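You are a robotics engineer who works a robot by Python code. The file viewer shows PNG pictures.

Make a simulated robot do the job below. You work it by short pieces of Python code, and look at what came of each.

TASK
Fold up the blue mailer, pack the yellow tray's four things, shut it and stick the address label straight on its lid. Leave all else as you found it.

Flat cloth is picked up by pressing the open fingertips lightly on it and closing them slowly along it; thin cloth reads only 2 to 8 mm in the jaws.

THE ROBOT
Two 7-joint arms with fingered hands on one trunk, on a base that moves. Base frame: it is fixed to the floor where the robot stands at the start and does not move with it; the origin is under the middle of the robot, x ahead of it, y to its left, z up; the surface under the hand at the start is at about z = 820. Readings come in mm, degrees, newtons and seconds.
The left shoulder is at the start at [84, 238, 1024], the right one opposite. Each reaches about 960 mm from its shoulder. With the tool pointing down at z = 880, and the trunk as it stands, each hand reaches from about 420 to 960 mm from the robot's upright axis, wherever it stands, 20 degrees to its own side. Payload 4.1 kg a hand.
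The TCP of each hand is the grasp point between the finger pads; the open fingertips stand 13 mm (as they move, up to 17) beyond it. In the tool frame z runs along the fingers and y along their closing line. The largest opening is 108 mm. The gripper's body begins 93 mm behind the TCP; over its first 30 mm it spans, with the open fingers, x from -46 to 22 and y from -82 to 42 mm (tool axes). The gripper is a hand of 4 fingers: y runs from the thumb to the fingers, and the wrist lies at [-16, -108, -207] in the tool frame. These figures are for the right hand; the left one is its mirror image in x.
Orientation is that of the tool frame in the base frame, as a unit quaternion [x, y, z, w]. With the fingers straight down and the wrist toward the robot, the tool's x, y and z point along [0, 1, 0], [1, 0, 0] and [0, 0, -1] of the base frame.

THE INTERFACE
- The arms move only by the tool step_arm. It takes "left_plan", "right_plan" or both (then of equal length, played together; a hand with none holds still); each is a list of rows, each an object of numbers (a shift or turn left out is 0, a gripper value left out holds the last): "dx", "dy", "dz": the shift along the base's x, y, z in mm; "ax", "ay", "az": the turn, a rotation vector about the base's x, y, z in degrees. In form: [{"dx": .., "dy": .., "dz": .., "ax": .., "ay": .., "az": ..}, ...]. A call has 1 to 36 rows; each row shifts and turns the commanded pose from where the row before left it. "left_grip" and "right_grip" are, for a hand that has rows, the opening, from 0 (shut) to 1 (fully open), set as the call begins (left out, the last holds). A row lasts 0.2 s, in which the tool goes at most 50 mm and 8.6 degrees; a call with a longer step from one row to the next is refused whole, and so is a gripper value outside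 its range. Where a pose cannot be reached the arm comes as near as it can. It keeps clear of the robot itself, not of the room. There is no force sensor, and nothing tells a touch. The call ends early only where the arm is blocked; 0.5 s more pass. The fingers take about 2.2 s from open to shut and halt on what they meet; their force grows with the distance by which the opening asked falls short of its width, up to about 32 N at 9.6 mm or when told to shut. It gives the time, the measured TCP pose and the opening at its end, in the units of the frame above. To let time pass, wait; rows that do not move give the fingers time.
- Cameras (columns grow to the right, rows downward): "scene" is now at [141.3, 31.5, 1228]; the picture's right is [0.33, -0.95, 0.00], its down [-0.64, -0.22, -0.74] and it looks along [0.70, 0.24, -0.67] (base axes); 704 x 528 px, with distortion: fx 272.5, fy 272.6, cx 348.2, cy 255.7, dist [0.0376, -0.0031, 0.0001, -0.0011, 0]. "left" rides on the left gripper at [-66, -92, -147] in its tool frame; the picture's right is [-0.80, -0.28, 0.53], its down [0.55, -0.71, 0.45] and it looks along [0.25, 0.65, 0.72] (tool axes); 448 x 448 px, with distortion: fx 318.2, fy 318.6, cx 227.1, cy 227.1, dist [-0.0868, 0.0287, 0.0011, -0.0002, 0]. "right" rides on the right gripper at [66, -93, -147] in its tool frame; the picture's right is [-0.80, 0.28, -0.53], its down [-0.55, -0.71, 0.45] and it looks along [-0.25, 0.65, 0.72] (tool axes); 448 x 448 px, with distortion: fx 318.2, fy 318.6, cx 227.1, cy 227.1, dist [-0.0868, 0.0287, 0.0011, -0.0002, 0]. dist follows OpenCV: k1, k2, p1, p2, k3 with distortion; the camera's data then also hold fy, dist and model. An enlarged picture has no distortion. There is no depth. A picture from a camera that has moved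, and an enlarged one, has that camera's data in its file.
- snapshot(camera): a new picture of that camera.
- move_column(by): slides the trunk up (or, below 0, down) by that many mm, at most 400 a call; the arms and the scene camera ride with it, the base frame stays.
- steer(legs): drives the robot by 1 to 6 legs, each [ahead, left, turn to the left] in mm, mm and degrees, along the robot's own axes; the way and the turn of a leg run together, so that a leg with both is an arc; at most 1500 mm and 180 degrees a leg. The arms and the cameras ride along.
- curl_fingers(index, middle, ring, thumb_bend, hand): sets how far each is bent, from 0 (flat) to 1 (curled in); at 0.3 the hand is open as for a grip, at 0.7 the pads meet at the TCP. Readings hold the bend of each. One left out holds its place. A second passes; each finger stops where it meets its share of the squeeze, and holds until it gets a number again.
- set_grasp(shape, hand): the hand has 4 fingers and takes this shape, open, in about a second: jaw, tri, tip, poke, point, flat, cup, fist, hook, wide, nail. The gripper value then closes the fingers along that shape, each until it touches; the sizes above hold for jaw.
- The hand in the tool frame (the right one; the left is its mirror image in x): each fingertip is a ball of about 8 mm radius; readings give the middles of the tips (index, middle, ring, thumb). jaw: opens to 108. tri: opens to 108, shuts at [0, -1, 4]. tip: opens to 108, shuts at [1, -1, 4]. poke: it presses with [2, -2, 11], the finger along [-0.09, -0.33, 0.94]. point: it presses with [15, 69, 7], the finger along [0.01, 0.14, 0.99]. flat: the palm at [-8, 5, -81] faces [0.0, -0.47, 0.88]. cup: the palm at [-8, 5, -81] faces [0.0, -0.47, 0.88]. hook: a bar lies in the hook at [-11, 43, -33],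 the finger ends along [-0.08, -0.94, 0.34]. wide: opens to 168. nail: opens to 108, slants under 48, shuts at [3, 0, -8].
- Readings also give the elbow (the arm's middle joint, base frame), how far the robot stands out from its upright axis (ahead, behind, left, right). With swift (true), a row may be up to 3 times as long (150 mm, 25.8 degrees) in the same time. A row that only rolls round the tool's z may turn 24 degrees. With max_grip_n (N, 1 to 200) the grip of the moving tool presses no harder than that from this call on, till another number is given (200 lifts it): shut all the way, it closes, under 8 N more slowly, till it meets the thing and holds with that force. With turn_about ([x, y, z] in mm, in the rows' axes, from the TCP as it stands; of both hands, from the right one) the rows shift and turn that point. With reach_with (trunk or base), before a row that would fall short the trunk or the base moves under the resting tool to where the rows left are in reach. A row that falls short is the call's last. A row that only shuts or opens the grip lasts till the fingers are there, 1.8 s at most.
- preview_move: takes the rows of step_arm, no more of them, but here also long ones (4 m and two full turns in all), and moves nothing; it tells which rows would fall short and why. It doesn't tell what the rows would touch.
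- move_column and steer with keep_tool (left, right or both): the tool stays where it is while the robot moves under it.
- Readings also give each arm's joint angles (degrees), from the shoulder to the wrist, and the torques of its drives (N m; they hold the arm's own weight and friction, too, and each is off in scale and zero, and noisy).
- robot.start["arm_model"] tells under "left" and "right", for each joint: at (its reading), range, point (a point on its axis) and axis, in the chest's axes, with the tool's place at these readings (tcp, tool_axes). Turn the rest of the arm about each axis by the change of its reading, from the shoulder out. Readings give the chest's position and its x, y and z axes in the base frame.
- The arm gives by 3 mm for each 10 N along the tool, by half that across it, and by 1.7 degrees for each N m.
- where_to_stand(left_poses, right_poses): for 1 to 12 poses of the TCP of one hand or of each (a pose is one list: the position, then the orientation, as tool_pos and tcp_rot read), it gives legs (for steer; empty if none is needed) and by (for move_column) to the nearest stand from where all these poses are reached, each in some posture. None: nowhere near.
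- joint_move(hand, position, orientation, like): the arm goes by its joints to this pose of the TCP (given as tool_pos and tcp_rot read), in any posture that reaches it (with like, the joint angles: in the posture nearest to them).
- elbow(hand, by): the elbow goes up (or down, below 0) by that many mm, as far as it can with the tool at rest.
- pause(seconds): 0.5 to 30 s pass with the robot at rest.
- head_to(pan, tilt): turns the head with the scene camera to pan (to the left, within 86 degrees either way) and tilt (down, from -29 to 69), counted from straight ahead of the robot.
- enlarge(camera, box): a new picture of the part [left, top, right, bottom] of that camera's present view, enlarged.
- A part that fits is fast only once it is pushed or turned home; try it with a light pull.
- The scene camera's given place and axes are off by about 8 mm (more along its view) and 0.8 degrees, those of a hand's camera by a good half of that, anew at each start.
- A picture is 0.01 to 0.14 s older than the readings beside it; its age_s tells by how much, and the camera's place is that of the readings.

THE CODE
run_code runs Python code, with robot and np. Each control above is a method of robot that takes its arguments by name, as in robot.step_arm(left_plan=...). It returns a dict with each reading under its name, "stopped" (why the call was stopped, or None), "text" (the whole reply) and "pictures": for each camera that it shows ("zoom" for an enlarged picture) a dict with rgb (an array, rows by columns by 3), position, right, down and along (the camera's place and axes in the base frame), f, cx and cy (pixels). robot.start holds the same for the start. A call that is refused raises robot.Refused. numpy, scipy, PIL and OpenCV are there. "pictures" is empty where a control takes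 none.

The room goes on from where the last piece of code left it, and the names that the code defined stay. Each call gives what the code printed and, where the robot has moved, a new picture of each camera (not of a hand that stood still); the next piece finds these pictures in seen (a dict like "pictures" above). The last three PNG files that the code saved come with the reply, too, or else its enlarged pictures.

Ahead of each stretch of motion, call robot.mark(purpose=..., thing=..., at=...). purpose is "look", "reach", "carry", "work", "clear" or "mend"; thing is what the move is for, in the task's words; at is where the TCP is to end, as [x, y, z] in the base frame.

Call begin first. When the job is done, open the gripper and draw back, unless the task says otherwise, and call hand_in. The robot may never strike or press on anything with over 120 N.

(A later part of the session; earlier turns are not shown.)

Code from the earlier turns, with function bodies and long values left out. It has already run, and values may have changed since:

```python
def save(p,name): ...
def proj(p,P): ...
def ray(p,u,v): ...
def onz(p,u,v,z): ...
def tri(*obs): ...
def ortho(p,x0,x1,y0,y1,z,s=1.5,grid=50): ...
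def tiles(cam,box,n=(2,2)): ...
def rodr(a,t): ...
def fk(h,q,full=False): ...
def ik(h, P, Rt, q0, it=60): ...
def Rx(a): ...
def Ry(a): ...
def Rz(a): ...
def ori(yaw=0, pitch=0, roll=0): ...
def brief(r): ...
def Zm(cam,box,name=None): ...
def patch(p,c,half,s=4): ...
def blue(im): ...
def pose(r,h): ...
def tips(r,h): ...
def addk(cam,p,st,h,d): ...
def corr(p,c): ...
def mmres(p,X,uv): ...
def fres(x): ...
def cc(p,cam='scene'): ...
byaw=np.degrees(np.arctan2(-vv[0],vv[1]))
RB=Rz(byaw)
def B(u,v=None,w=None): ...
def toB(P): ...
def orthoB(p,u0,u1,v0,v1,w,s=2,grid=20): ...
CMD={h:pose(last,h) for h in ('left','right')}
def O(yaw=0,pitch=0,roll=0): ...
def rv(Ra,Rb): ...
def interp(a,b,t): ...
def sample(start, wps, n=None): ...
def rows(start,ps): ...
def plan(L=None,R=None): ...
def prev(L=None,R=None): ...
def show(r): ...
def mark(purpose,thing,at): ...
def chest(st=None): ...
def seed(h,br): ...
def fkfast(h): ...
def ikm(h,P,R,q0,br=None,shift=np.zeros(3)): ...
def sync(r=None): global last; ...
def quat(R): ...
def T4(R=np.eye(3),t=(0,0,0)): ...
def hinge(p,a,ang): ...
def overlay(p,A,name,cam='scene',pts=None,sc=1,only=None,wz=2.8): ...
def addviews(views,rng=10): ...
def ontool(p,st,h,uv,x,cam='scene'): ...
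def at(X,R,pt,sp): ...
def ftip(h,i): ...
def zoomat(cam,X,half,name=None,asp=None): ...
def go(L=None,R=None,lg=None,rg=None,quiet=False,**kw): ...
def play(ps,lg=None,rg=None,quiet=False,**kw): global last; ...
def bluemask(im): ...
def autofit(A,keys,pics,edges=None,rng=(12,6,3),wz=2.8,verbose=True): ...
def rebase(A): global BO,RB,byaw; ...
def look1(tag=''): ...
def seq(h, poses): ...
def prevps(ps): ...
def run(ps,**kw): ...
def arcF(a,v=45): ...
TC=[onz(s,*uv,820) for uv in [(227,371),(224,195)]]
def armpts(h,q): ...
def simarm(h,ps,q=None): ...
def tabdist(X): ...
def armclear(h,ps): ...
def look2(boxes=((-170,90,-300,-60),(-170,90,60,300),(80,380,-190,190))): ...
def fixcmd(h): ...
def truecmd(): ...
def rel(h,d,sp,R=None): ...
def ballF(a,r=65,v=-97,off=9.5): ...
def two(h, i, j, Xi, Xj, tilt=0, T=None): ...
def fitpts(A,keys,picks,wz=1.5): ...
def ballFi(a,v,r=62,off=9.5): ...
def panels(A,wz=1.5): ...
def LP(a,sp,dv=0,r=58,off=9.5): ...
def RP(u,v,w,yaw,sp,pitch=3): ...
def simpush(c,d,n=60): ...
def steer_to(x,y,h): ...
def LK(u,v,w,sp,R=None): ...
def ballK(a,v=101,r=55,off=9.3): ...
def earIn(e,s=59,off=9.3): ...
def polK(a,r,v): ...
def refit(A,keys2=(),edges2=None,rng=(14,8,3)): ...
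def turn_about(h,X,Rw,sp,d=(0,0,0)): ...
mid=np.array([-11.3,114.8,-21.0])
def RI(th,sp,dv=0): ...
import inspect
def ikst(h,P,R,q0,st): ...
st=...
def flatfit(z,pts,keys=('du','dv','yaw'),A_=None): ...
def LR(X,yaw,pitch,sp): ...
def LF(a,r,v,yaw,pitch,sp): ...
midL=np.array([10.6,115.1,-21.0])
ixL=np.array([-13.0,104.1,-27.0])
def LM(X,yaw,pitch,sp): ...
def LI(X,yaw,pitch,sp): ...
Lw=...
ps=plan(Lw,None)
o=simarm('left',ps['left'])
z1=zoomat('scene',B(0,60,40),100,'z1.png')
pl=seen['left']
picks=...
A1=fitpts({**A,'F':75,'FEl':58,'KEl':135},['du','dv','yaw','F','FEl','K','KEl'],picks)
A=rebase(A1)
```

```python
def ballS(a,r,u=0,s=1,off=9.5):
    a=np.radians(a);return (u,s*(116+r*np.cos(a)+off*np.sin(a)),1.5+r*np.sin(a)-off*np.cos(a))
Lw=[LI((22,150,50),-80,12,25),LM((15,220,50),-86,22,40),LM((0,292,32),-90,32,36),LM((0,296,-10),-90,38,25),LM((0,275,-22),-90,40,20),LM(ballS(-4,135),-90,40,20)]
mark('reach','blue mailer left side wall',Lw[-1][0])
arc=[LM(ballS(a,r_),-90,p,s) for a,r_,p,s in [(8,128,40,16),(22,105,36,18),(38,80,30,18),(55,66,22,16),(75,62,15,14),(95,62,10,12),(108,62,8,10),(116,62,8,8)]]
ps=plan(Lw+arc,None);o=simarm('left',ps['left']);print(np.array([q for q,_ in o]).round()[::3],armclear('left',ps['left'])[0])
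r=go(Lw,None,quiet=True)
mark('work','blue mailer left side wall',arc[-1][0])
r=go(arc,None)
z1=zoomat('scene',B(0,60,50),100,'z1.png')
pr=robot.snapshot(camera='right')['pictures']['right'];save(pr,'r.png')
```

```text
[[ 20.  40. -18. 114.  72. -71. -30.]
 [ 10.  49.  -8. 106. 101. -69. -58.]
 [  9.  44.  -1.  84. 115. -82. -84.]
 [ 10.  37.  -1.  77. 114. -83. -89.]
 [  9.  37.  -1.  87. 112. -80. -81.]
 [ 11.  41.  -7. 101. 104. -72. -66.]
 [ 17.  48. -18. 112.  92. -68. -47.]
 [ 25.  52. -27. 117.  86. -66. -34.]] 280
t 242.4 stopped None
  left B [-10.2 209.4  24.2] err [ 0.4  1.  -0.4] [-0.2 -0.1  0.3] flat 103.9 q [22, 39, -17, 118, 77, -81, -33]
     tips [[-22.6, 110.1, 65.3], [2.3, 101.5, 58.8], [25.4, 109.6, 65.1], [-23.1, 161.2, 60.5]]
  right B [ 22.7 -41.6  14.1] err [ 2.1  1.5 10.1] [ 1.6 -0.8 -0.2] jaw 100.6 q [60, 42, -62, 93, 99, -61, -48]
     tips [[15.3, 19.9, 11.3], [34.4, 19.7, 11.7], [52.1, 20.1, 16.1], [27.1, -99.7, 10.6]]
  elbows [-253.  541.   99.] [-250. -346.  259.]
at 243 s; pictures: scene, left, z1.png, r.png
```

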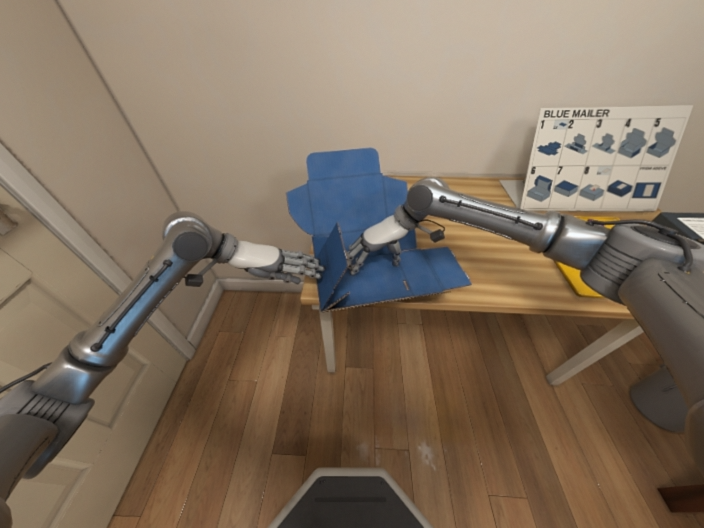

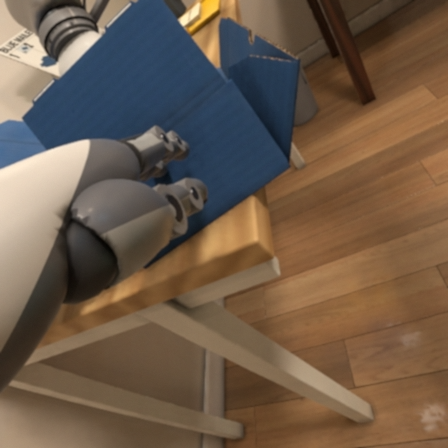

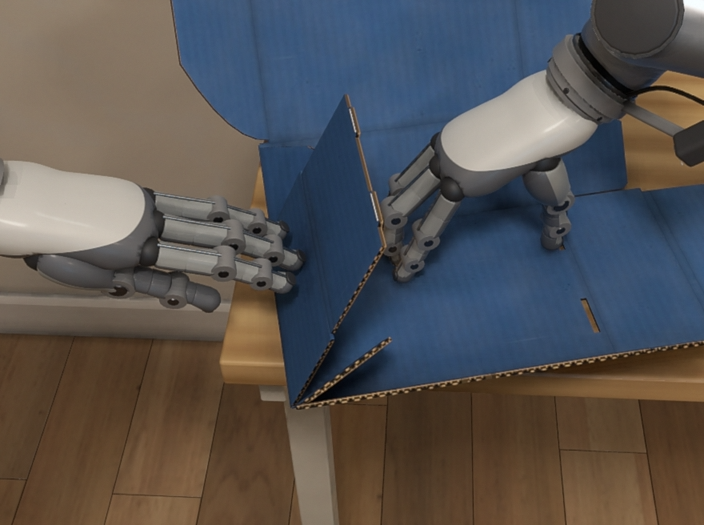

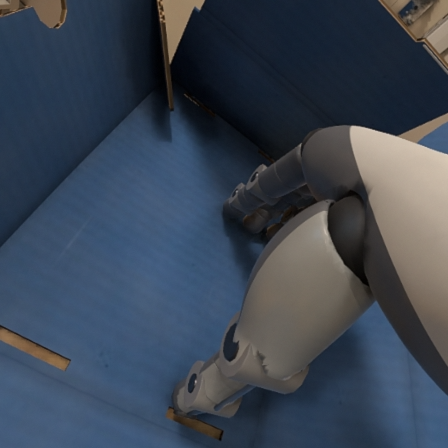

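```python
Lw=[LM((2,150,58),-90,10,20),LM((0,238,52),-90,10,32),LM((0,255,100),-90,8,32),LM((0,240,160),-90,5,36)]
mark('clear','blue mailer left side wall',Lw[-1][0])
r=go(Lw,None)
z1=zoomat('scene',B(0,60,50),110,'z1.png')
```

```text
t 245.6 stopped None
  left B [ -8.9 350.1 126.6] err [ 1.7 -2.8 -2.4] [-0.2 -0.   0.2] flat 103.9 q [21, 57, -1, 119, 98, -89, -36]
     tips [[-21.4, 248.7, 162.4], [3.2, 237.1, 157.7], [26.6, 248.2, 162.1], [-21.9, 300.0, 160.3]]
  right B [ 22.7 -42.   14.1] err [ 2.1  1.  10.1] [ 1.6 -0.8 -0.2] jaw 99.9 q [60, 42, -62, 93, 99, -61, -48]
     tips [[15.3, 19.4, 11.3], [34.2, 19.8, 11.3], [52.2, 19.7, 16.1], [29.0, -98.8, 10.4]]
  elbows [-268.  636.  183.] [-250. -346.  259.]
at 246 s; pictures: scene, left, z1.png
```

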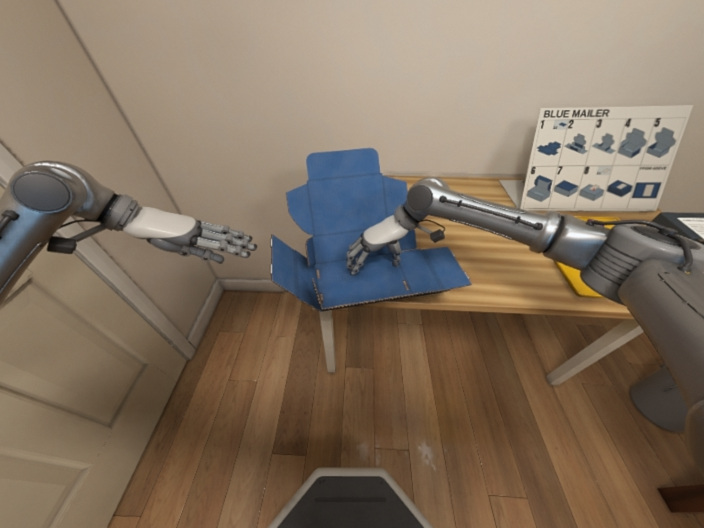

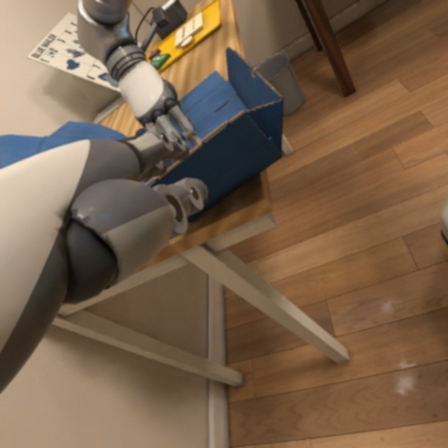

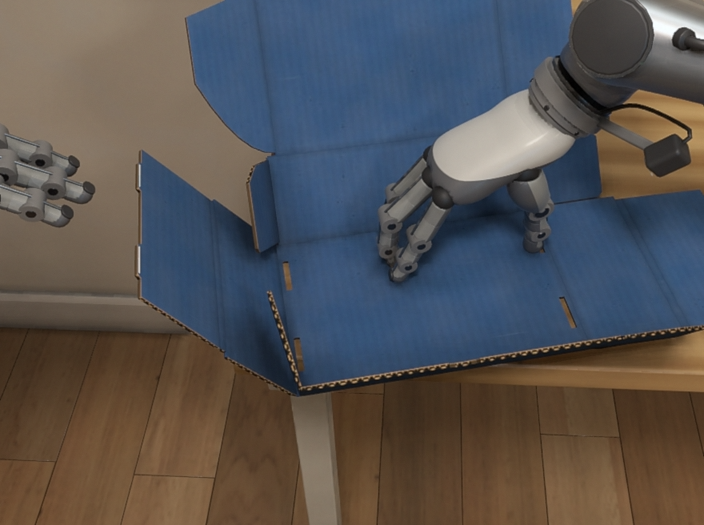

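```python
picks=[(z1,'scene','Il',2,(141,151)),(z1,'scene','Il',1,(140,297)),(z1,'scene','Sl',1,(221,351)),(z1,'scene','Sl',2,(213,200)),(z1,'scene','F',2,(303,387)),(z1,'scene','FEl',3,(269,292)),(z1,'scene','K',2,(270,156)),(z1,'scene','KEl',3,(249,182)),(z1,'scene','Dl',5,(186,19)),(z1,'scene','floor',2,(279,245)),(z1,'scene','Sr',2,(614,198))]
A1=fitpts({**A,'F':65,'FEl':75,'KEl':75,'Sl':55},['du','dv','yaw','F','FEl','K','KEl','Sl','Il','Dl'],picks)
overlay(z1,A1,'o1.png')
```

```text
{'du': 1.0, 'dv': -1.1, 'yaw': 0.0, 'F': 59.1, 'FEl': 78.6, 'K': 49.1, 'KEl': 74.6, 'Sl': 52.7, 'Il': 4.6, 'Dl': 27.9} [-0.3 -1.3 -1.  -0.6  2.1  4.1  0.2 -0.1 -0.3  0.8 -0.4 -1.2  0.  -0.8  0.   0.1 -0.3 -1.1 -1.1 -0.7  1.  -0.6]
at 246 s; pictures: o1.png
```

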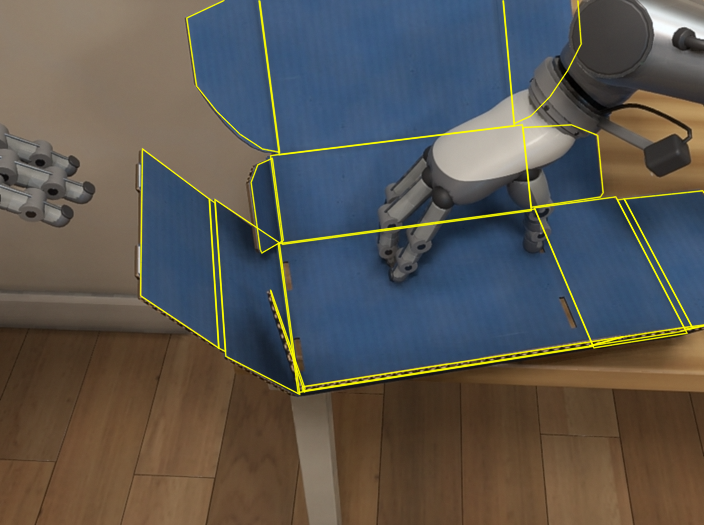

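```python
A=rebase(A1)
Rw=[(B(22,-43,40),O(90,0),16),(B(10,-90,85),O(90,4),36),(B(-50,-230,85),O(86,8),42),(B(-128,-322,45),O(82,10),40)]
Lw=[(B(-8,330,132),O(-90,5),8),(B(0,200,135),O(-90,2),42),(B(8,70,105),O(-90,0),42),(B(10,26,62),O(-90,0),30)]
ps=plan(Lw,Rw)
for h in ps: o=simarm(h,ps[h]);print(h,np.array([q for q,_ in o]).round()[::3].tolist(),armclear(h,ps[h])[0])
for a,b in list(zip(ps['left'],ps['right']))[::2]: print(toB(a[0]+a[1]@midL).round(),toB(b[0]+b[1]@np.array([-10,62,4])).round())
```

```text
left [[23.0, 63.0, -8.0, 118.0, 101.0, -81.0, -37.0], [32.0, 66.0, -21.0, 120.0, 100.0, -73.0, -31.0], [47.0, 57.0, -39.0, 120.0, 89.0, -69.0, -16.0], [57.0, 44.0, -53.0, 112.0, 79.0, -66.0, -8.0]] 266
right [[61.0, 41.0, -62.0, 92.0, 99.0, -63.0, -47.0], [60.0, 47.0, -54.0, 95.0, 104.0, -69.0, -49.0], [51.0, 58.0, -44.0, 99.0, 111.0, -73.0, -56.0], [37.0, 66.0, -32.0, 100.0, 115.0, -76.0, -65.0]] 225
[  0. 234. 161.] [31. 20. 14.]
[  2. 219. 163.] [29.  7. 49.]
[  7. 145. 161.] [ 13. -45.  86.]
[ 12.  65. 155.] [ -15. -116.   88.]
[ 17. -12. 134.] [ -46. -182.   84.]
[ 20. -69. 103.] [ -88. -236.   63.]
at 246 s; pictures: none, as the robot has not moved
```

```python
mark('reach','blue mailer floor and right ears',B(10,26,8))
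r=go(Lw,Rw,quiet=True)
r=robot.set_grasp(shape='jaw',hand='left');last=r
r=go([(B(10,26,22),O(-90,0),16),(B(10,26,5),O(-90,0),5)],None,quiet=True)
r=robot.set_grasp(shape='flat',hand='right');last=r;show(r)
z1=zoomat('scene',B(0,-70,40),100,'z1.png')
```

```text
t 252.8 stopped None
  left B [10.7 24.2 13.3] err [ 0.7 -1.8  8.3] [-1.6 -0.2  0.1] jaw 105.4 q [42, 24, -40, 103, 62, -76, -19]
     tips [[3.1, -37.4, 12.0], [20.1, -36.4, 10.4], [39.1, -38.1, 15.7], [17.9, 84.9, 9.5]]
  right B [-130.2 -322.1   44.3] err [-2.2 -0.1 -0.7] [ 0.2  0.1 -0. ] flat 103.8 q [37, 78, -43, 100, 128, -67, -78]
     tips [[-128.7, -226.2, 85.4], [-103.6, -219.7, 79.3], [-82.5, -232.3, 83.6], [-137.1, -277.1, 78.8]]
at 253 s; pictures: scene, right, left, z1.png
```

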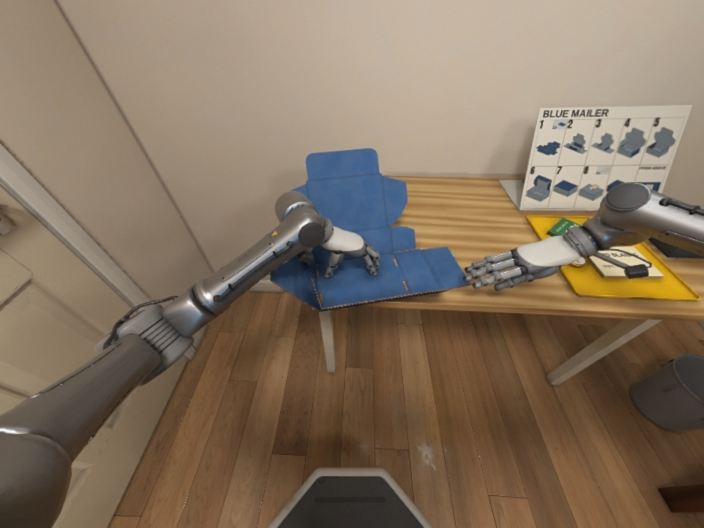

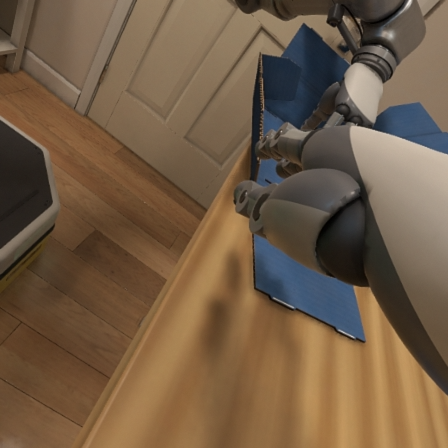

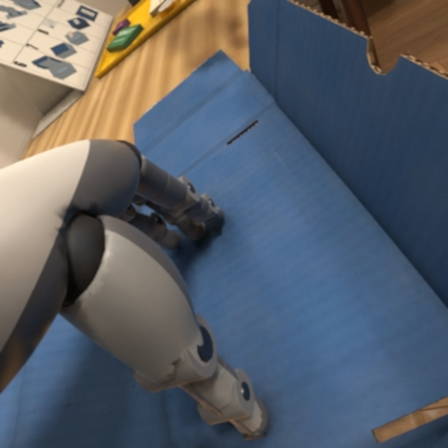

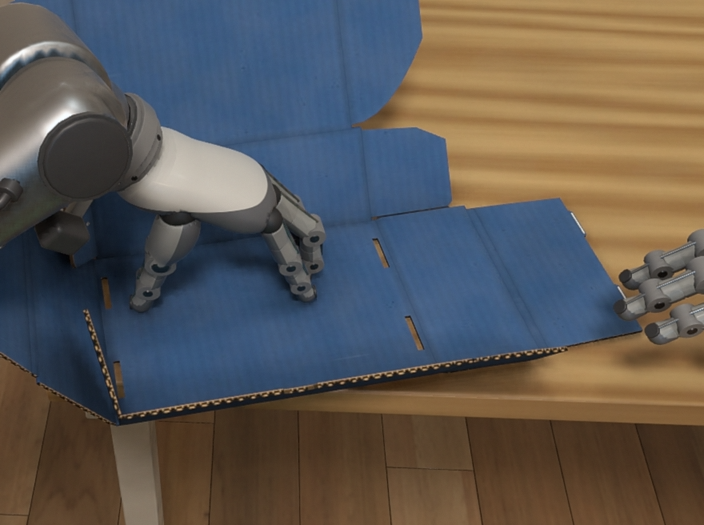

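```python
rgR=np.array([-35.6,105.3,-26.1]);ixR=np.array([13.1,104.1,-27.0])
def RR(X,yaw,pitch,sp): return at(B(X),O(yaw,pitch),rgR,sp)
def RM(X,yaw,pitch,sp): return at(B(X),O(yaw,pitch),mid,sp)
def RI(X,yaw,pitch,sp): return at(B(X),O(yaw,pitch),ixR,sp)
Rw=[RR((-122,-208,52),82,10,28),RR((-122,-168,42),84,10,22),RR((-80,-170,46),88,10,16),RR((-52,-158,47),93,10,16),RR((-34,-136,48),97,10,15),RM((-52,-108,45),100,10,14),RM((-52,-90,45),104,10,12)]
Rw2=[RM((-47,-150,48),97,10,28),RM((-15,-200,50),92,10,34),RM((75,-212,46),88,10,40),RI((130,-205,36),86,10,32),RI((128,-168,32),85,10,22),
RI((92,-170,40),85,10,16),RI((64,-158,45),84,10,16),RI((42,-136,47),82,10,15),RI((32,-113,47),79,10,13),RI((35,-100,47),77,10,12)]
ps=plan(None,Rw+Rw2);o=simarm('right',ps['right']);print(np.array([q for q,_ in o]).round()[::5],armclear('right',ps['right'])[0])
mark('work','blue mailer front right ear',Rw[-1][0])
r=go(None,Rw,quiet=True)
z0=zoomat('scene',B(0,-70,40),100,'z0.png')
mark('work','blue mailer back right ear',Rw2[-1][0])
r=go(None,Rw2)
z1=zoomat('scene',B(0,-70,40),100,'z1.png')
```

```text
[[  30.   76.  -37.  103.  123.  -67.  -75.]
 [  26.   64.  -29.  104.  112.  -74.  -70.]
 [  41.   56.  -38.   89.  113.  -82.  -77.]
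 [  48.   53.  -45.   83.  116.  -84.  -82.]
 [  64.   39.  -44.   31.  112.  -93. -100.]
 [  63.   30.  -27.   31.   92.  -92.  -93.]
 [  50.   44.  -37.   66.  106.  -81.  -75.]] 181
Traceback (most recent call last):
  File "code116", line 13, in <module>
    r=go(None,Rw2)
  File "code22", line 6, in go
    if not t.startswith('every row'): raise RuntimeError(t)
                                      ^^^^^^^^^^^^^^^^^^^^^
RuntimeError: right hand would fall short: row 7, 8 (row 7: the arm is stretched; short by 30.0 mm and 1.0 degrees; another posture of the arm reaches the last pose; with reach_with the robot looks for a place from which the rows are in reach)
right fingertips at the last pose, as now bent (base frame): [[375.0, 575.0, 867.0], [397.0, 587.0, 857.0], [422.0, 586.0, 867.0], [383.0, 525.0, 862.0]]
at 257 s; pictures: scene, right, z0.png
```

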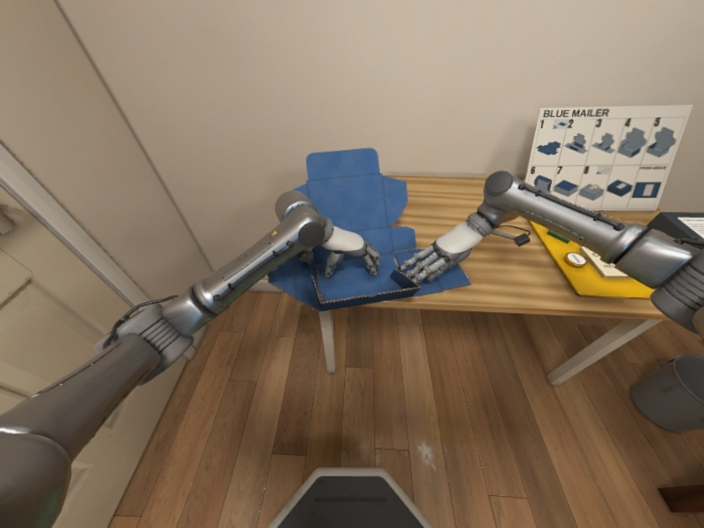

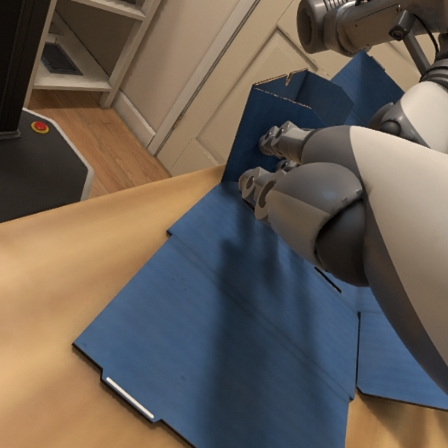

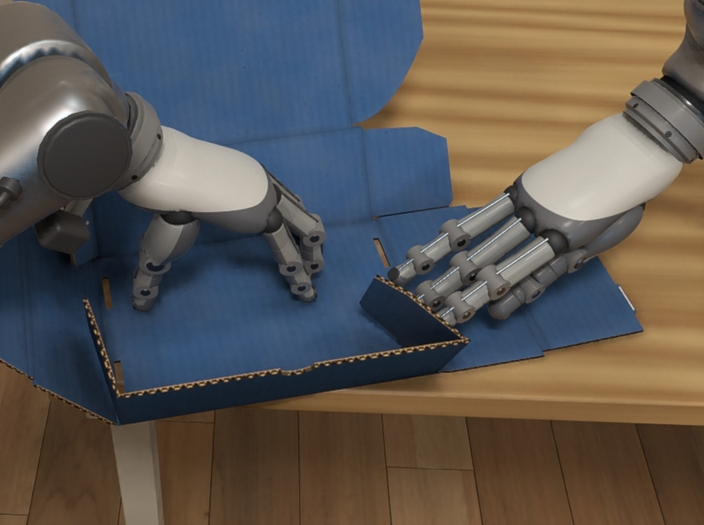

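```python
Rw2=[RM((-47,-150,48),96,10,28),RM((-15,-200,50),86,10,34),RM((75,-212,46),74,10,40),RI((134,-203,36),66,10,32),RI((134,-166,32),67,10,22),
RI((94,-168,40),73,10,16),RI((64,-157,45),78,10,16),RI((42,-136,47),80,10,15),RI((32,-113,47),79,10,13),RI((35,-100,47),77,10,12)]
print(prev(None,Rw2)[1][:200])
mark('work','blue mailer back right ear',Rw2[-1][0])
r=go(None,Rw2)
z1=zoomat('scene',B(0,-70,40),100,'z1.png')
```

```text
every row is in reach
right fingertips at the last pose, as now bent (base frame): [[375.0, 574.0, 866.0], [397.0, 587.0, 856.0], [422.0, 586.0, 866.0], [383.0, 525.0, 861.0]]
t 261.4 stopped None
  left B [11.2 23.9 14.6] err [ 1.2 -2.1  9.6] [-1.6 -0.2  0.1] jaw 102.8 q [42, 24, -40, 103, 62, -76, -19]
     tips [[3.6, -37.7, 13.3], [21.3, -37.3, 12.4], [39.6, -38.5, 17.0], [18.4, 82.6, 10.1]]
  right B [  25.6 -202.3    1.8] err [-0.2 -4.1 -0.5] [ 0.6 -0.1 -0.7] flat 0.0 q [52, 54, -53, 84, 115, -60, -64]
     tips [[36.2, -104.4, 47.0], [61.2, -99.7, 40.3], [85.3, -117.1, 44.5], [23.2, -152.9, 40.5]]
  elbows [-164.  411.  121.] [-325. -416.  262.]
at 262 s; pictures: scene, right, z1.png
```

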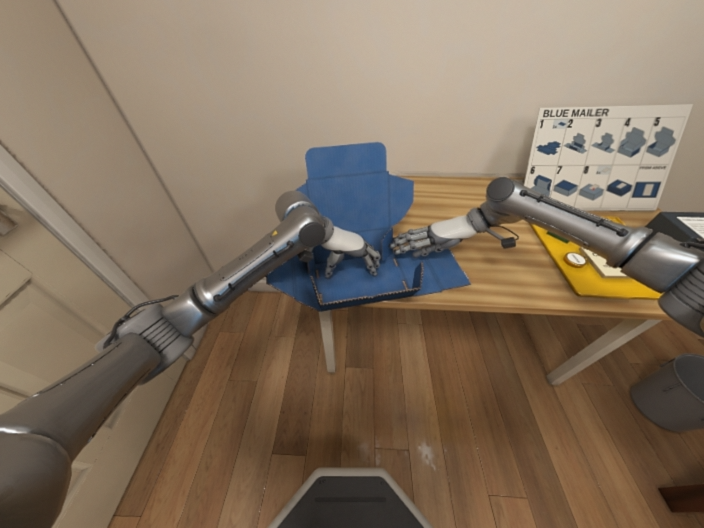

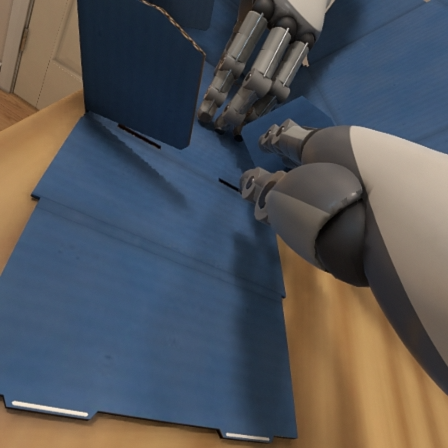

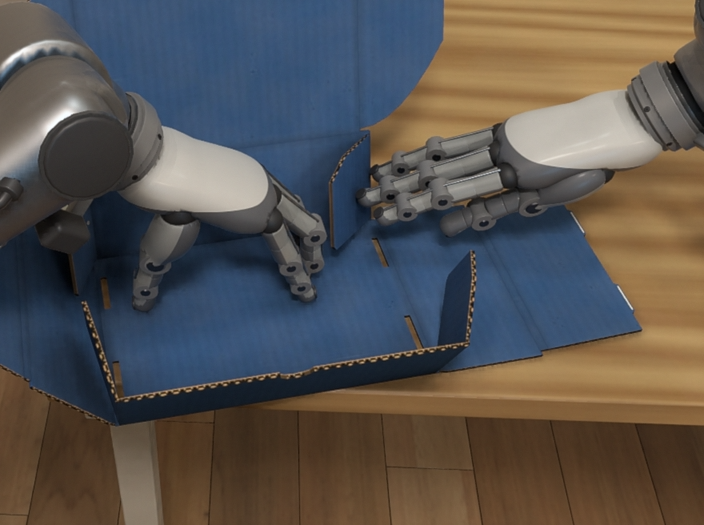

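```python
def HS(t,yaw=0,roll=0):
    t=np.radians(t);z=np.array([0,np.cos(t),-np.sin(t)]);y=np.array([1.,0,0]);M=np.array([np.cross(y,z),y,z]).T
    return RB@Rz(yaw)@M@Rz(roll)
Rw=[RI((37,-88,47),75,10,12),RI((40,-150,58),78,12,28),RI((60,-190,75),72,18,30),(B(10,-185,85),HS(20),30)]
ps=plan(None,Rw);o=simarm('right',ps['right']);print(np.array([q for q,_ in o]).round()[::2],armclear('right',ps['right'])[0])
T=np.array(last['right_fingertips'])
for P,R_ in ps['right'][::2]: print(toB(P+T@R_.T).round().tolist())
print(prev(None,Rw)[1][:300])
```

```text
[[ 50.  53. -51.  87. 109. -59. -59.]
 [ 48.  50. -41.  76. 111. -72. -69.]
 [ 44.  48. -29.  68. 111. -76. -69.]
 [ 41.  46. -22.  70. 111. -76. -54.]
 [ 37.  44. -16.  73. 109. -75. -38.]
 [ 32.  42. -12.  79. 107. -71. -21.]
 [ 27.  40.  -8.  86. 104. -66.  -3.]
 [ 22.  39.  -7.  94.  99. -61.  16.]] 131
[[37.0, -88.0, 46.0], [62.0, -84.0, 40.0], [86.0, -102.0, 44.0], [23.0, -136.0, 41.0]]
[[40.0, -143.0, 56.0], [65.0, -137.0, 50.0], [89.0, -154.0, 54.0], [28.0, -191.0, 49.0]]
[[65.0, -188.0, 80.0], [91.0, -186.0, 74.0], [112.0, -206.0, 75.0], [46.0, -233.0, 66.0]]
[[82.0, -187.0, 98.0], [107.0, -186.0, 88.0], [125.0, -210.0, 82.0], [55.0, -226.0, 82.0]]
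[[98.0, -189.0, 110.0], [119.0, -190.0, 96.0], [132.0, -215.0, 84.0], [61.0, -220.0, 94.0]]
[[109.0, -193.0, 115.0], [128.0, -196.0, 97.0], [135.0, -219.0, 80.0], [66.0, -217.0, 102.0]]
[[116.0, -199.0, 115.0], [131.0, -201.0, 94.0], [131.0, -222.0, 73.0], [68.0, -213.0, 107.0]]
[[116.0, -204.0, 110.0], [127.0, -205.0, 86.0], [121.0, -222.0, 63.0], [66.0, -210.0, 108.0]]
every row is in reach
right fingertips at the last pose, as now bent (base frame): [[489.0, 511.0, 927.0], [505.0, 509.0, 903.0], [498.0, 498.0, 881.0], [445.0, 488.0, 929.0]]
at 262 s; pictures: scene
```

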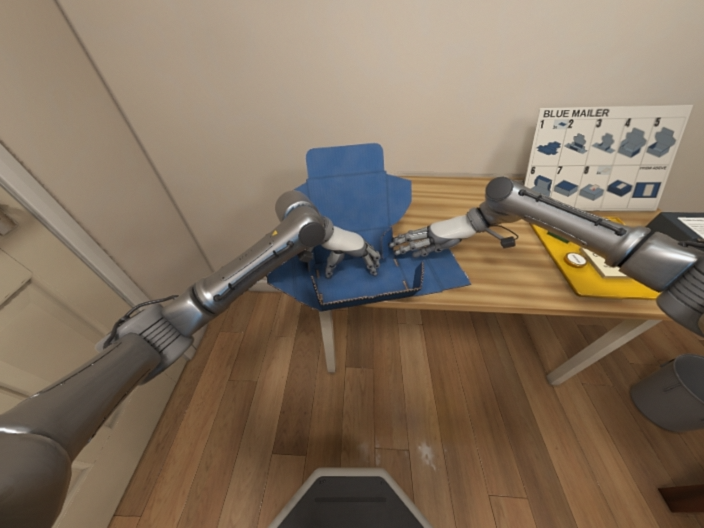

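```python
Rw[-1]=(B(5,-175,76),HS(20),30)
mark('reach','blue mailer front and back walls',B(0,-80,45))
r=go(None,Rw,quiet=True)
r=robot.set_grasp(shape='wide',hand='right');last=r;show(r)
print(r['right_fingertips'],r['right_bend'])
z1=zoomat('scene',B(0,-150,60),90,'z1.png')
```

```text
t 266.8 stopped None
  left B [11.5 24.3 14.7] err [ 1.5 -1.7  9.7] [-1.5 -0.4  0.1] jaw 102.8 q [42, 24, -40, 103, 62, -76, -19]
     tips [[3.9, -37.3, 13.3], [22.2, -38.1, 12.2], [39.9, -38.1, 17.1], [18.7, 83.0, 10.3]]
  right B [   5.3 -176.1   75.2] err [ 0.3 -1.1 -0.8] [ 0.4 -0.2 -0.2] wide 157.6 q [36, 64, -47, 96, 142, -28, 1]
     tips [[97.1, -191.2, 91.2], [100.2, -197.4, 72.0], [98.0, -207.1, 56.5], [-81.2, -191.1, 70.0]]
[[9.9, 91.9, -19.2], [-10.3, 95.0, -18.6], [-28.2, 92.8, -22.5], [-9.8, -86.4, -12.7]] [0.11, 0.12, 0.1, 0.0]
at 267 s; pictures: scene, right, z1.png
```

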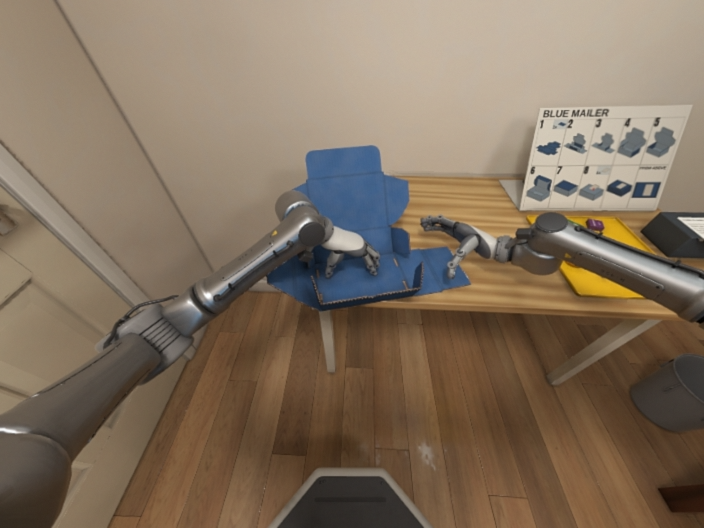

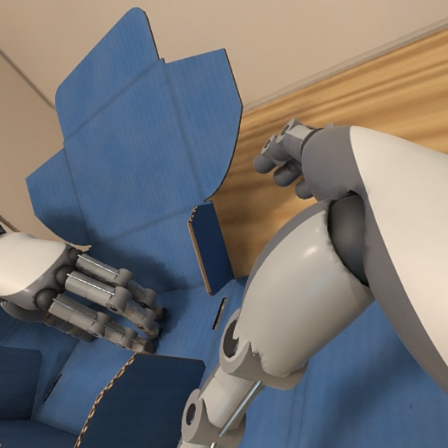

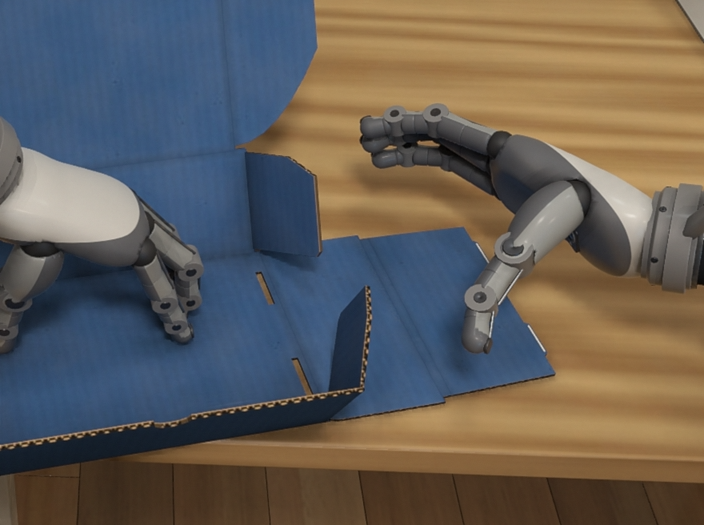

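```python
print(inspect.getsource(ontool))
r=robot.snapshot(camera='scene');st=r;print(r['right_fingertips'],r['right_gripper_width'],r['right_bend'])
z2=zoomat('scene',B(0,-230,80),59,'z2.png')
for n,uv,x in [('th tip',(477,338),-10),('th ip',(480,297),2),('th mcp',(513,250),5),('th base',(572,195),5),('ix tip',(370,127),10),('ix dip',(395,113),19),('ix pip',(436,111),19),('ix mcp',(503,143),12)]:
    print(n,np.round(ontool(z1,st,'right',uv,x),0))
picks=[(z1,'scene','Ir',2,(463,228)),(z1,'scene','Ir',1,(555,374)),(z1,'scene','Sr',1,(444,403)),(z1,'scene','F',1,(364,389)),(z1,'scene','FEr',3,(368,288)),(z1,'scene','K',1,(243,149)),(z1,'scene','KEr',3,(316,175)),(z1,'scene','floor',1,(256,251)),(z1,'scene','Dr',4,(316,48))]
A1=fitpts({**A,'F':65,'FEr':60,'KEr':60,'K':60},['du','dv','yaw','F','FEr','K','KEr','Dr'],picks)
overlay(z1,A1,'o1.png')
```

```text
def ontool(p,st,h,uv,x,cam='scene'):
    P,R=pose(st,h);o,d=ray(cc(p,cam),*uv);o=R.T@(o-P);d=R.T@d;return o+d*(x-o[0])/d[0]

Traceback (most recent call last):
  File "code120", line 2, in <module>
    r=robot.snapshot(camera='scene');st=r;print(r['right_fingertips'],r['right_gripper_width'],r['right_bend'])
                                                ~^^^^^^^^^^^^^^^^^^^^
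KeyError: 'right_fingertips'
at 267 s; pictures: none, as the robot has not moved
```

```python
st=last
z2=zoomat('scene',B(0,-230,80),59,'z2.png')
for n,uv,x in [('th tip',(477,338),-10),('th ip',(480,297),2),('th mcp',(513,250),5),('th base',(572,195),5),('ix tip',(370,127),10),('ix dip',(395,113),19),('ix pip',(436,111),19),('ix mcp',(503,143),12)]:
    print(n,np.round(ontool(z1,st,'right',uv,x),0))
picks=[(z1,'scene','Ir',2,(463,228)),(z1,'scene','Ir',1,(555,374)),(z1,'scene','Sr',1,(444,403)),(z1,'scene','F',1,(364,389)),(z1,'scene','FEr',3,(368,288)),(z1,'scene','K',1,(243,149)),(z1,'scene','KEr',3,(316,175)),(z1,'scene','floor',1,(256,251)),(z1,'scene','Dr',4,(316,48))]
A1=fitpts({**A,'F':65,'FEr':60,'KEr':60,'K':60},['du','dv','yaw','F','FEr','K','KEr','Dr'],picks)
overlay(z1,A1,'o1.png')
t=robot.preview_move(right_plan=[dict(dx=0.0)]);print(t['text'])
```

```text
th tip [-10. -86. -15.]
th ip [  2. -67. -26.]
th mcp [  5. -45. -57.]
th base [   5.  -21. -106.]
ix tip [ 10.  93. -19.]
ix dip [ 19.  88. -36.]
ix pip [ 19.  76. -60.]
ix mcp [ 12.  33. -87.]
{'du': -1.2, 'dv': 2.0, 'yaw': 0.6, 'F': 67.3, 'FEr': 67.0, 'K': 53.2, 'KEr': 67.4, 'Dr': -1.4} [-1.2  0.2 -0.3  0.5  0.2 -0.5 -0.5  0.6  0.4 -1.6  0.4 -0.3 -0.  -0.1  1.1  1.  -0.   0.4]
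every row is in reach
right fingertips at the last pose, as now bent (base frame): [[468.0, 519.0, 911.0], [472.0, 514.0, 893.0], [476.0, 505.0, 878.0], [305.0, 441.0, 892.0]]
at 267 s; pictures: scene, z2.png, o1.png
```

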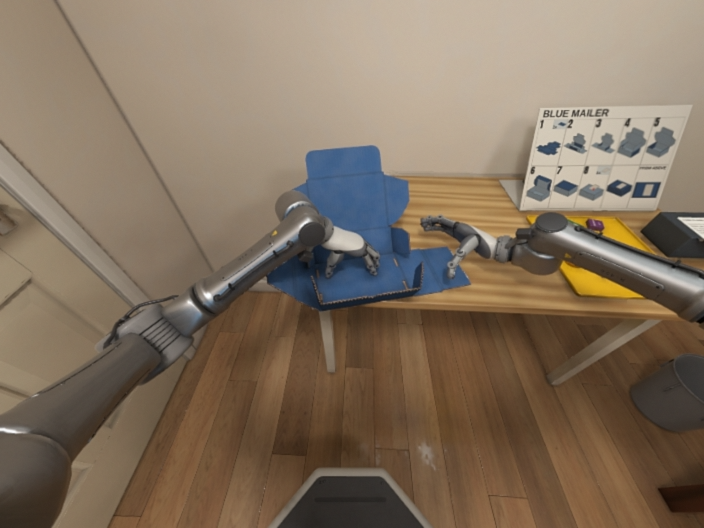

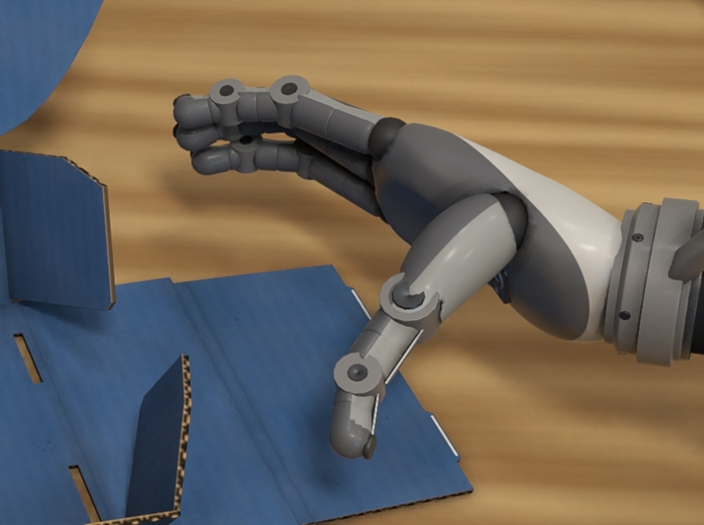

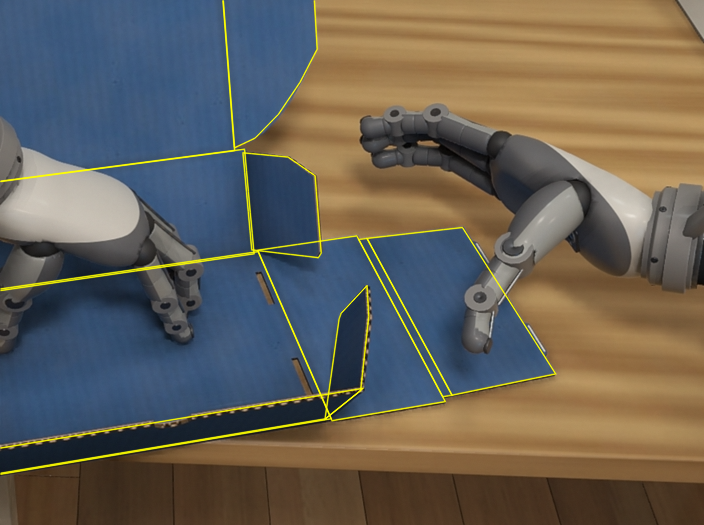

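```python
A=rebase(A1);print(byaw,np.round(toB(TC),0))
X=toB(CMD['left'][0]);print(X.round(1))
Lw=[turn_about('left',B(X[0],X[1],0),Rz(-6),9,d=(42,-28,0))]
Rw=[turn_about('right',B(X[0],X[1],0),Rz(-6),9,d=(36,-24,0))]
mark('carry','blue mailer (away from the table edge)',Lw[-1][0])
r=go(Lw,Rw)
z1=zoomat('scene',B(30,-90,50),100,'z1.png')
```

```text
25.29101761054802 [[ -29.  162.    0.]
 [ 554.   19.    0.]
 [-291. -924.    0.]]
[11.5 23.8  5. ]
t 268.8 stopped None
  left B [52.7 -3.4 13.6] err [-0.8  0.7  8.6] [-1.3 -0.3  0.2] jaw 102.1 q [49, 21, -40, 89, 68, -75, -30]
     tips [[38.3, -63.8, 11.9], [56.7, -67.3, 11.3], [74.0, -68.6, 15.8], [66.2, 53.8, 10.2]]
  right B [  19.7 -202.1   75.8] err [ 0.5 -2.9 -0.2] [ 0.1 -0.1 -0. ] wide 164.2 q [36, 65, -47, 96, 141, -23, 3]
     tips [[109.8, -227.8, 90.3], [108.5, -233.8, 73.1], [107.2, -243.0, 58.4], [-70.1, -210.7, 71.5]]
  elbows [-137.  369.  153.] [-427. -458.  250.]
at 269 s; pictures: scene, right, left, z1.png
```

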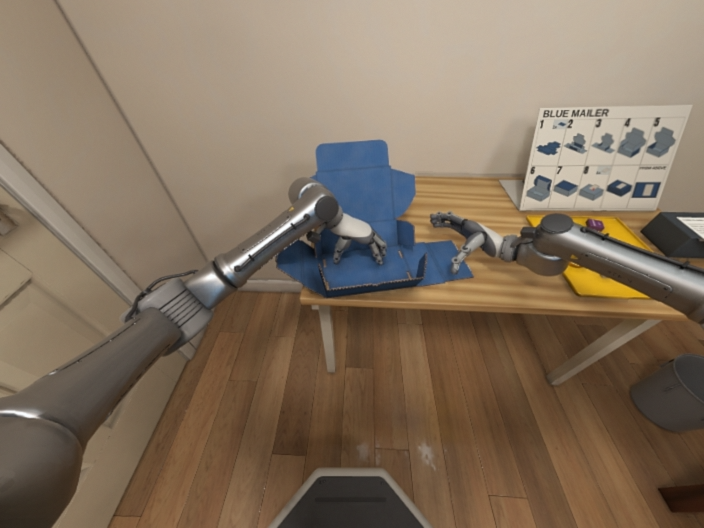

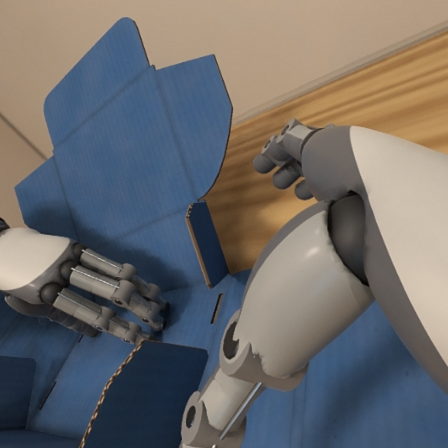

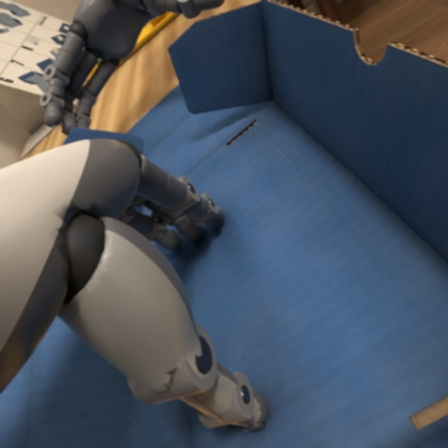

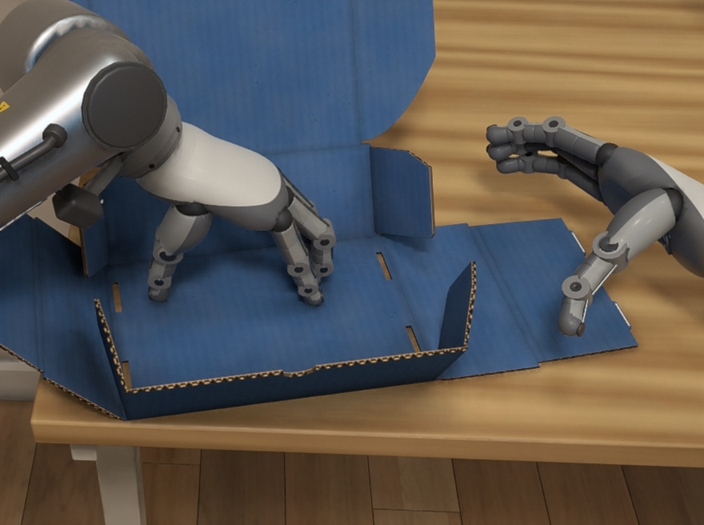

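```python
picks=[(z1,'scene','Ir',2,(561,218)),(z1,'scene','Ir',1,(638,345)),(z1,'scene','Sr',1,(539,366)),(z1,'scene','F',1,(466,348)),(z1,'scene','F',2,(129,390)),(z1,'scene','F',3,(129,418)),(z1,'scene','FEr',3,(473,262)),(z1,'scene','FEl',3,(96,299)),(z1,'scene','K',1,(367,143)),(z1,'scene','KEr',3,(431,167)),(z1,'scene','floor',1,(378,236)),(z1,'scene','Dr',4,(436,54)),(z1,'scene','Sl',1,(42,375))]
A1=fitpts({**A,'du':40,'dv':-27,'yaw':-6},['du','dv','yaw','F','FEr','FEl','K','KEr','Dr','Sl'],picks)
A=rebase(A1);print(byaw,np.round(toB(TC),0));print(last['right_fingertips'],last['right_bend'],last['right_gripper_width'])
pr=seen['right']
z2=zoomat('scene',tips(last,'right').mean(0)+RB@np.array([-30,-30,0]),59,'z2.png')
zr=Zm('right',[150,100,448,448],'zr.png')
```

```text
{'du': 32.5, 'dv': -22.2, 'yaw': -2.1, 'F': 67.1, 'FEr': 67.2, 'FEl': 79.6, 'K': 54.1, 'KEr': 68.0, 'Dr': -1.1, 'Sl': 50.4} [-1.   0.5 -0.7  0.1 -0.3 -0.2 -0.   0.1 -1.3  0.9 -0.4 -0.3  0.4 -1.7 -0.2 -0.7  1.9 -0.1 -0.1 -0.4  0.7 -1.3 -0.   2.1  1.1  1.5]
23.169390187440428 [[ -68.  181.    0.]
 [ 519.   60.    0.]
 [-290. -914.    0.]]
[[8.3, 92.5, -19.0], [-9.9, 91.9, -18.9], [-26.9, 91.6, -22.7], [-10.3, -88.2, -16.5]] [0.11, 0.14, 0.1, 0.0] 164.2
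at 269 s; pictures: z2.png, zr.png
```

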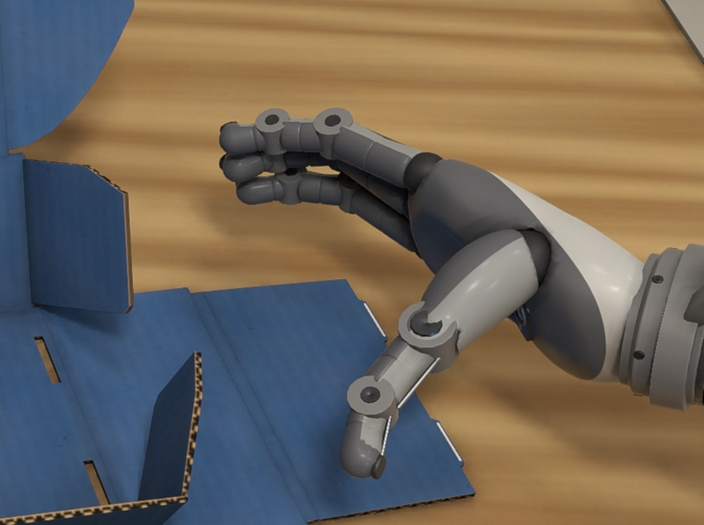

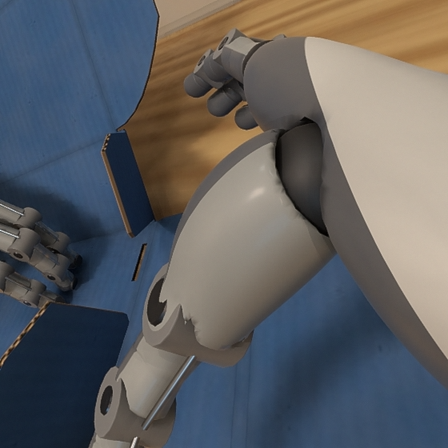

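```python
P,R_=pose(last,'right')
for n,a,b in [('th ip',(371,395),(107,399)),('th mcp',(424,322),(157,298)),('th base',(532,250),(312,175)),('ix dip',(272,120),(201,61)),('ix pip',(332,121),(224,42)),('ix tip',(233,136),(196,86))]:
    X=tri((cc(z2),*a),(cc(zr,'right'),*b));X=X[0] if isinstance(X,tuple) else X
    print(n,np.round(R_.T@(X-P),1))
```

```text
th ip [  4.2 -71.6 -25.5]
th mcp [ 13.3 -50.6 -54.3]
th base [  14.1  -32.8 -103.6]
ix dip [ 18.3  85.9 -34.8]
ix pip [ 19.7  72.1 -58. ]
ix tip [  9.4  92.1 -17.2]
at 269 s; pictures: none, as the robot has not moved
```

```python
JL=np.array([[-9,61,4],[10,62,4],[28,62,0],[7,-61,2.]])
def LT(X,yaw,pitch,sp,i=3): return at(B(X),O(yaw,pitch),JL[i],sp)
print(toB(tips(last,'left')).round(1))
Lw=[rel('left',(0,0,22),12),LT((8,-42,48),-70,-16,25,1),LT((-5,-44,52),-35,-22,25,1),LT((-124,-24,92),-12,-22,25),LT((-124,-24,62),-12,-22,14),LT((-124,-24,51),-12,-22,5)]
ps=plan(Lw,None);o=simarm('left',ps['left']);print(np.array([q for q,_ in o]).round()[::3],armclear('left',ps['left'])[0])
for P,R_ in ps['left'][::2]: print(toB(P+JL@R_.T).round().tolist())
print(prev(Lw,None)[1][:200])
```

```text
[[  7.4 -41.3  11.9]
 [ 25.8 -44.1  11.3]
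 [ 43.2 -44.8  15.8]
 [ 30.9  77.3  10.2]]
[[ 51.  23. -44.  88.  71. -73. -29.]
 [ 59.  27. -56.  96.  67. -73.  -1.]
 [ 70.  29. -69. 101.  66. -76.  32.]
 [ 79.  28. -79. 102.  68. -76.  62.]
 [ 85.  25. -86. 101.  70. -77.  90.]
 [ 85.  23. -90. 100.  68. -74.  95.]] 209
[[7.0, -41.0, 13.0], [25.0, -44.0, 13.0], [43.0, -45.0, 17.0], [32.0, 79.0, 15.0]]
[[2.0, -45.0, 30.0], [21.0, -45.0, 30.0], [39.0, -44.0, 34.0], [13.0, 77.0, 42.0]]
[[-7.0, -48.0, 43.0], [12.0, -44.0, 43.0], [30.0, -40.0, 47.0], [-22.0, 71.0, 72.0]]
[[-11.0, -52.0, 49.0], [6.0, -44.0, 49.0], [23.0, -36.0, 53.0], [-53.0, 57.0, 88.0]]
[[-13.0, -57.0, 51.0], [1.0, -45.0, 51.0], [15.0, -33.0, 54.0], [-81.0, 36.0, 95.0]]
[[-16.0, -60.0, 51.0], [-6.0, -44.0, 51.0], [5.0, -30.0, 54.0], [-104.0, 11.0, 99.0]]
[[-17.0, -63.0, 46.0], [-11.0, -45.0, 45.0], [-4.0, -28.0, 49.0], [-120.0, -17.0, 93.0]]
[[-17.0, -63.0, 24.0], [-13.0, -45.0, 24.0], [-7.0, -27.0, 28.0], [-124.0, -24.0, 72.0]]
[[-17.0, -63.0, 8.0], [-13.0, -45.0, 8.0], [-7.0, -27.0, 12.0], [-124.0, -24.0, 56.0]]
every row is in reach
left fingertips at the last pose, as now bent (base frame): [[345.0, 583.0, 823.0], [343.0, 602.0, 822.0], [341.0, 619.0, 826.0], [235.0, 576.0, 869.0]]
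at 269 s; pictures: scene
```

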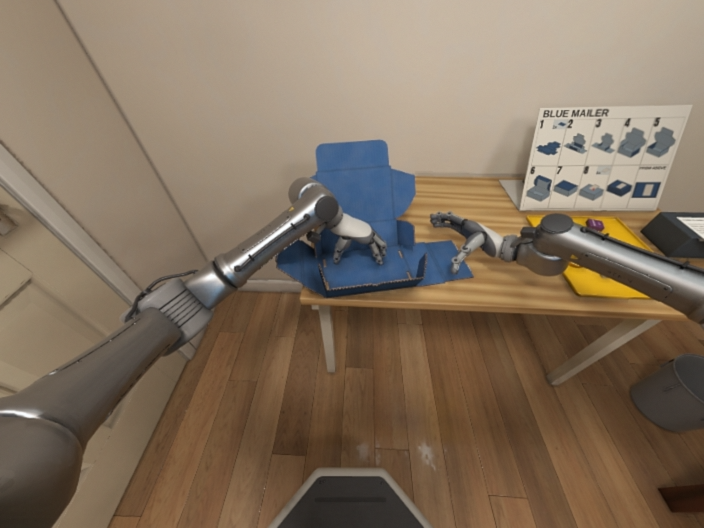

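```python
mark('reach','blue mailer front wall',Lw[-1][0])
r=go(Lw,None);print(r['left_bend'])
mark('work','blue mailer front wall',Lw[-1][0])
r=robot.curl_fingers(thumb_bend=0.52,hand='left');last=r;show(r);print(r['left_bend'],r['left_fingertips'])
z1=zoomat('scene',B(0,-90,50),90,'z1.png')
pr=robot.snapshot(camera='right')['pictures']['right'];save(pr,'r.png')
```

```text
t 272.9 stopped None
  left B [-67.5 -43.8  35.6] err [ 1.9 -1.1  5.6] [ 0.1 -0.9 -0.2] jaw 103.0 q [61, 14, -62, 97, 46, -100, 80]
     tips [[-14.1, -63.0, 10.6], [-12.1, -46.2, 11.4], [-4.4, -28.3, 13.8], [-126.4, -23.3, 59.1]]
  right B [  -6.  -180.2   75.4] err [ 0.6 -2.9 -0.6] [ 0.1 -0.1 -0. ] wide 164.2 q [36, 65, -47, 96, 141, -23, 4]
     tips [[84.9, -202.6, 89.9], [83.9, -208.6, 72.7], [82.9, -217.9, 58.0], [-95.5, -192.2, 71.1]]
  elbows [-151.  306.  192.] [-443. -453.  250.]
[0.3, 0.32, 0.3, 0.32]
t 274.2 stopped None
  left B [-66.8 -43.7  36.4] err [ 2.6 -0.9  6.4] [-0.  -1.6 -0.2] fingers 88.6 q [61, 14, -62, 98, 45, -100, 80]
     tips [[-13.1, -62.9, 12.1], [-11.9, -45.1, 12.4], [-3.4, -28.2, 15.4], [-105.2, -31.1, 49.9]]
  right B [  -5.7 -180.3   75.5] err [ 1.  -2.9 -0.5] [ 0.1 -0.1  0. ] wide 164.2 q [36, 65, -47, 96, 141, -23, 4]
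     tips [[85.3, -202.5, 89.9], [84.2, -208.6, 72.7], [83.2, -217.9, 58.0], [-95.1, -192.3, 71.4]]
[0.3, 0.32, 0.3, 0.51] [[-7.6, 61.5, 3.0], [10.1, 59.0, 3.7], [28.4, 62.4, -0.6], [4.3, -42.4, 1.4]]
at 274 s; pictures: scene, left, z1.png, r.png
```

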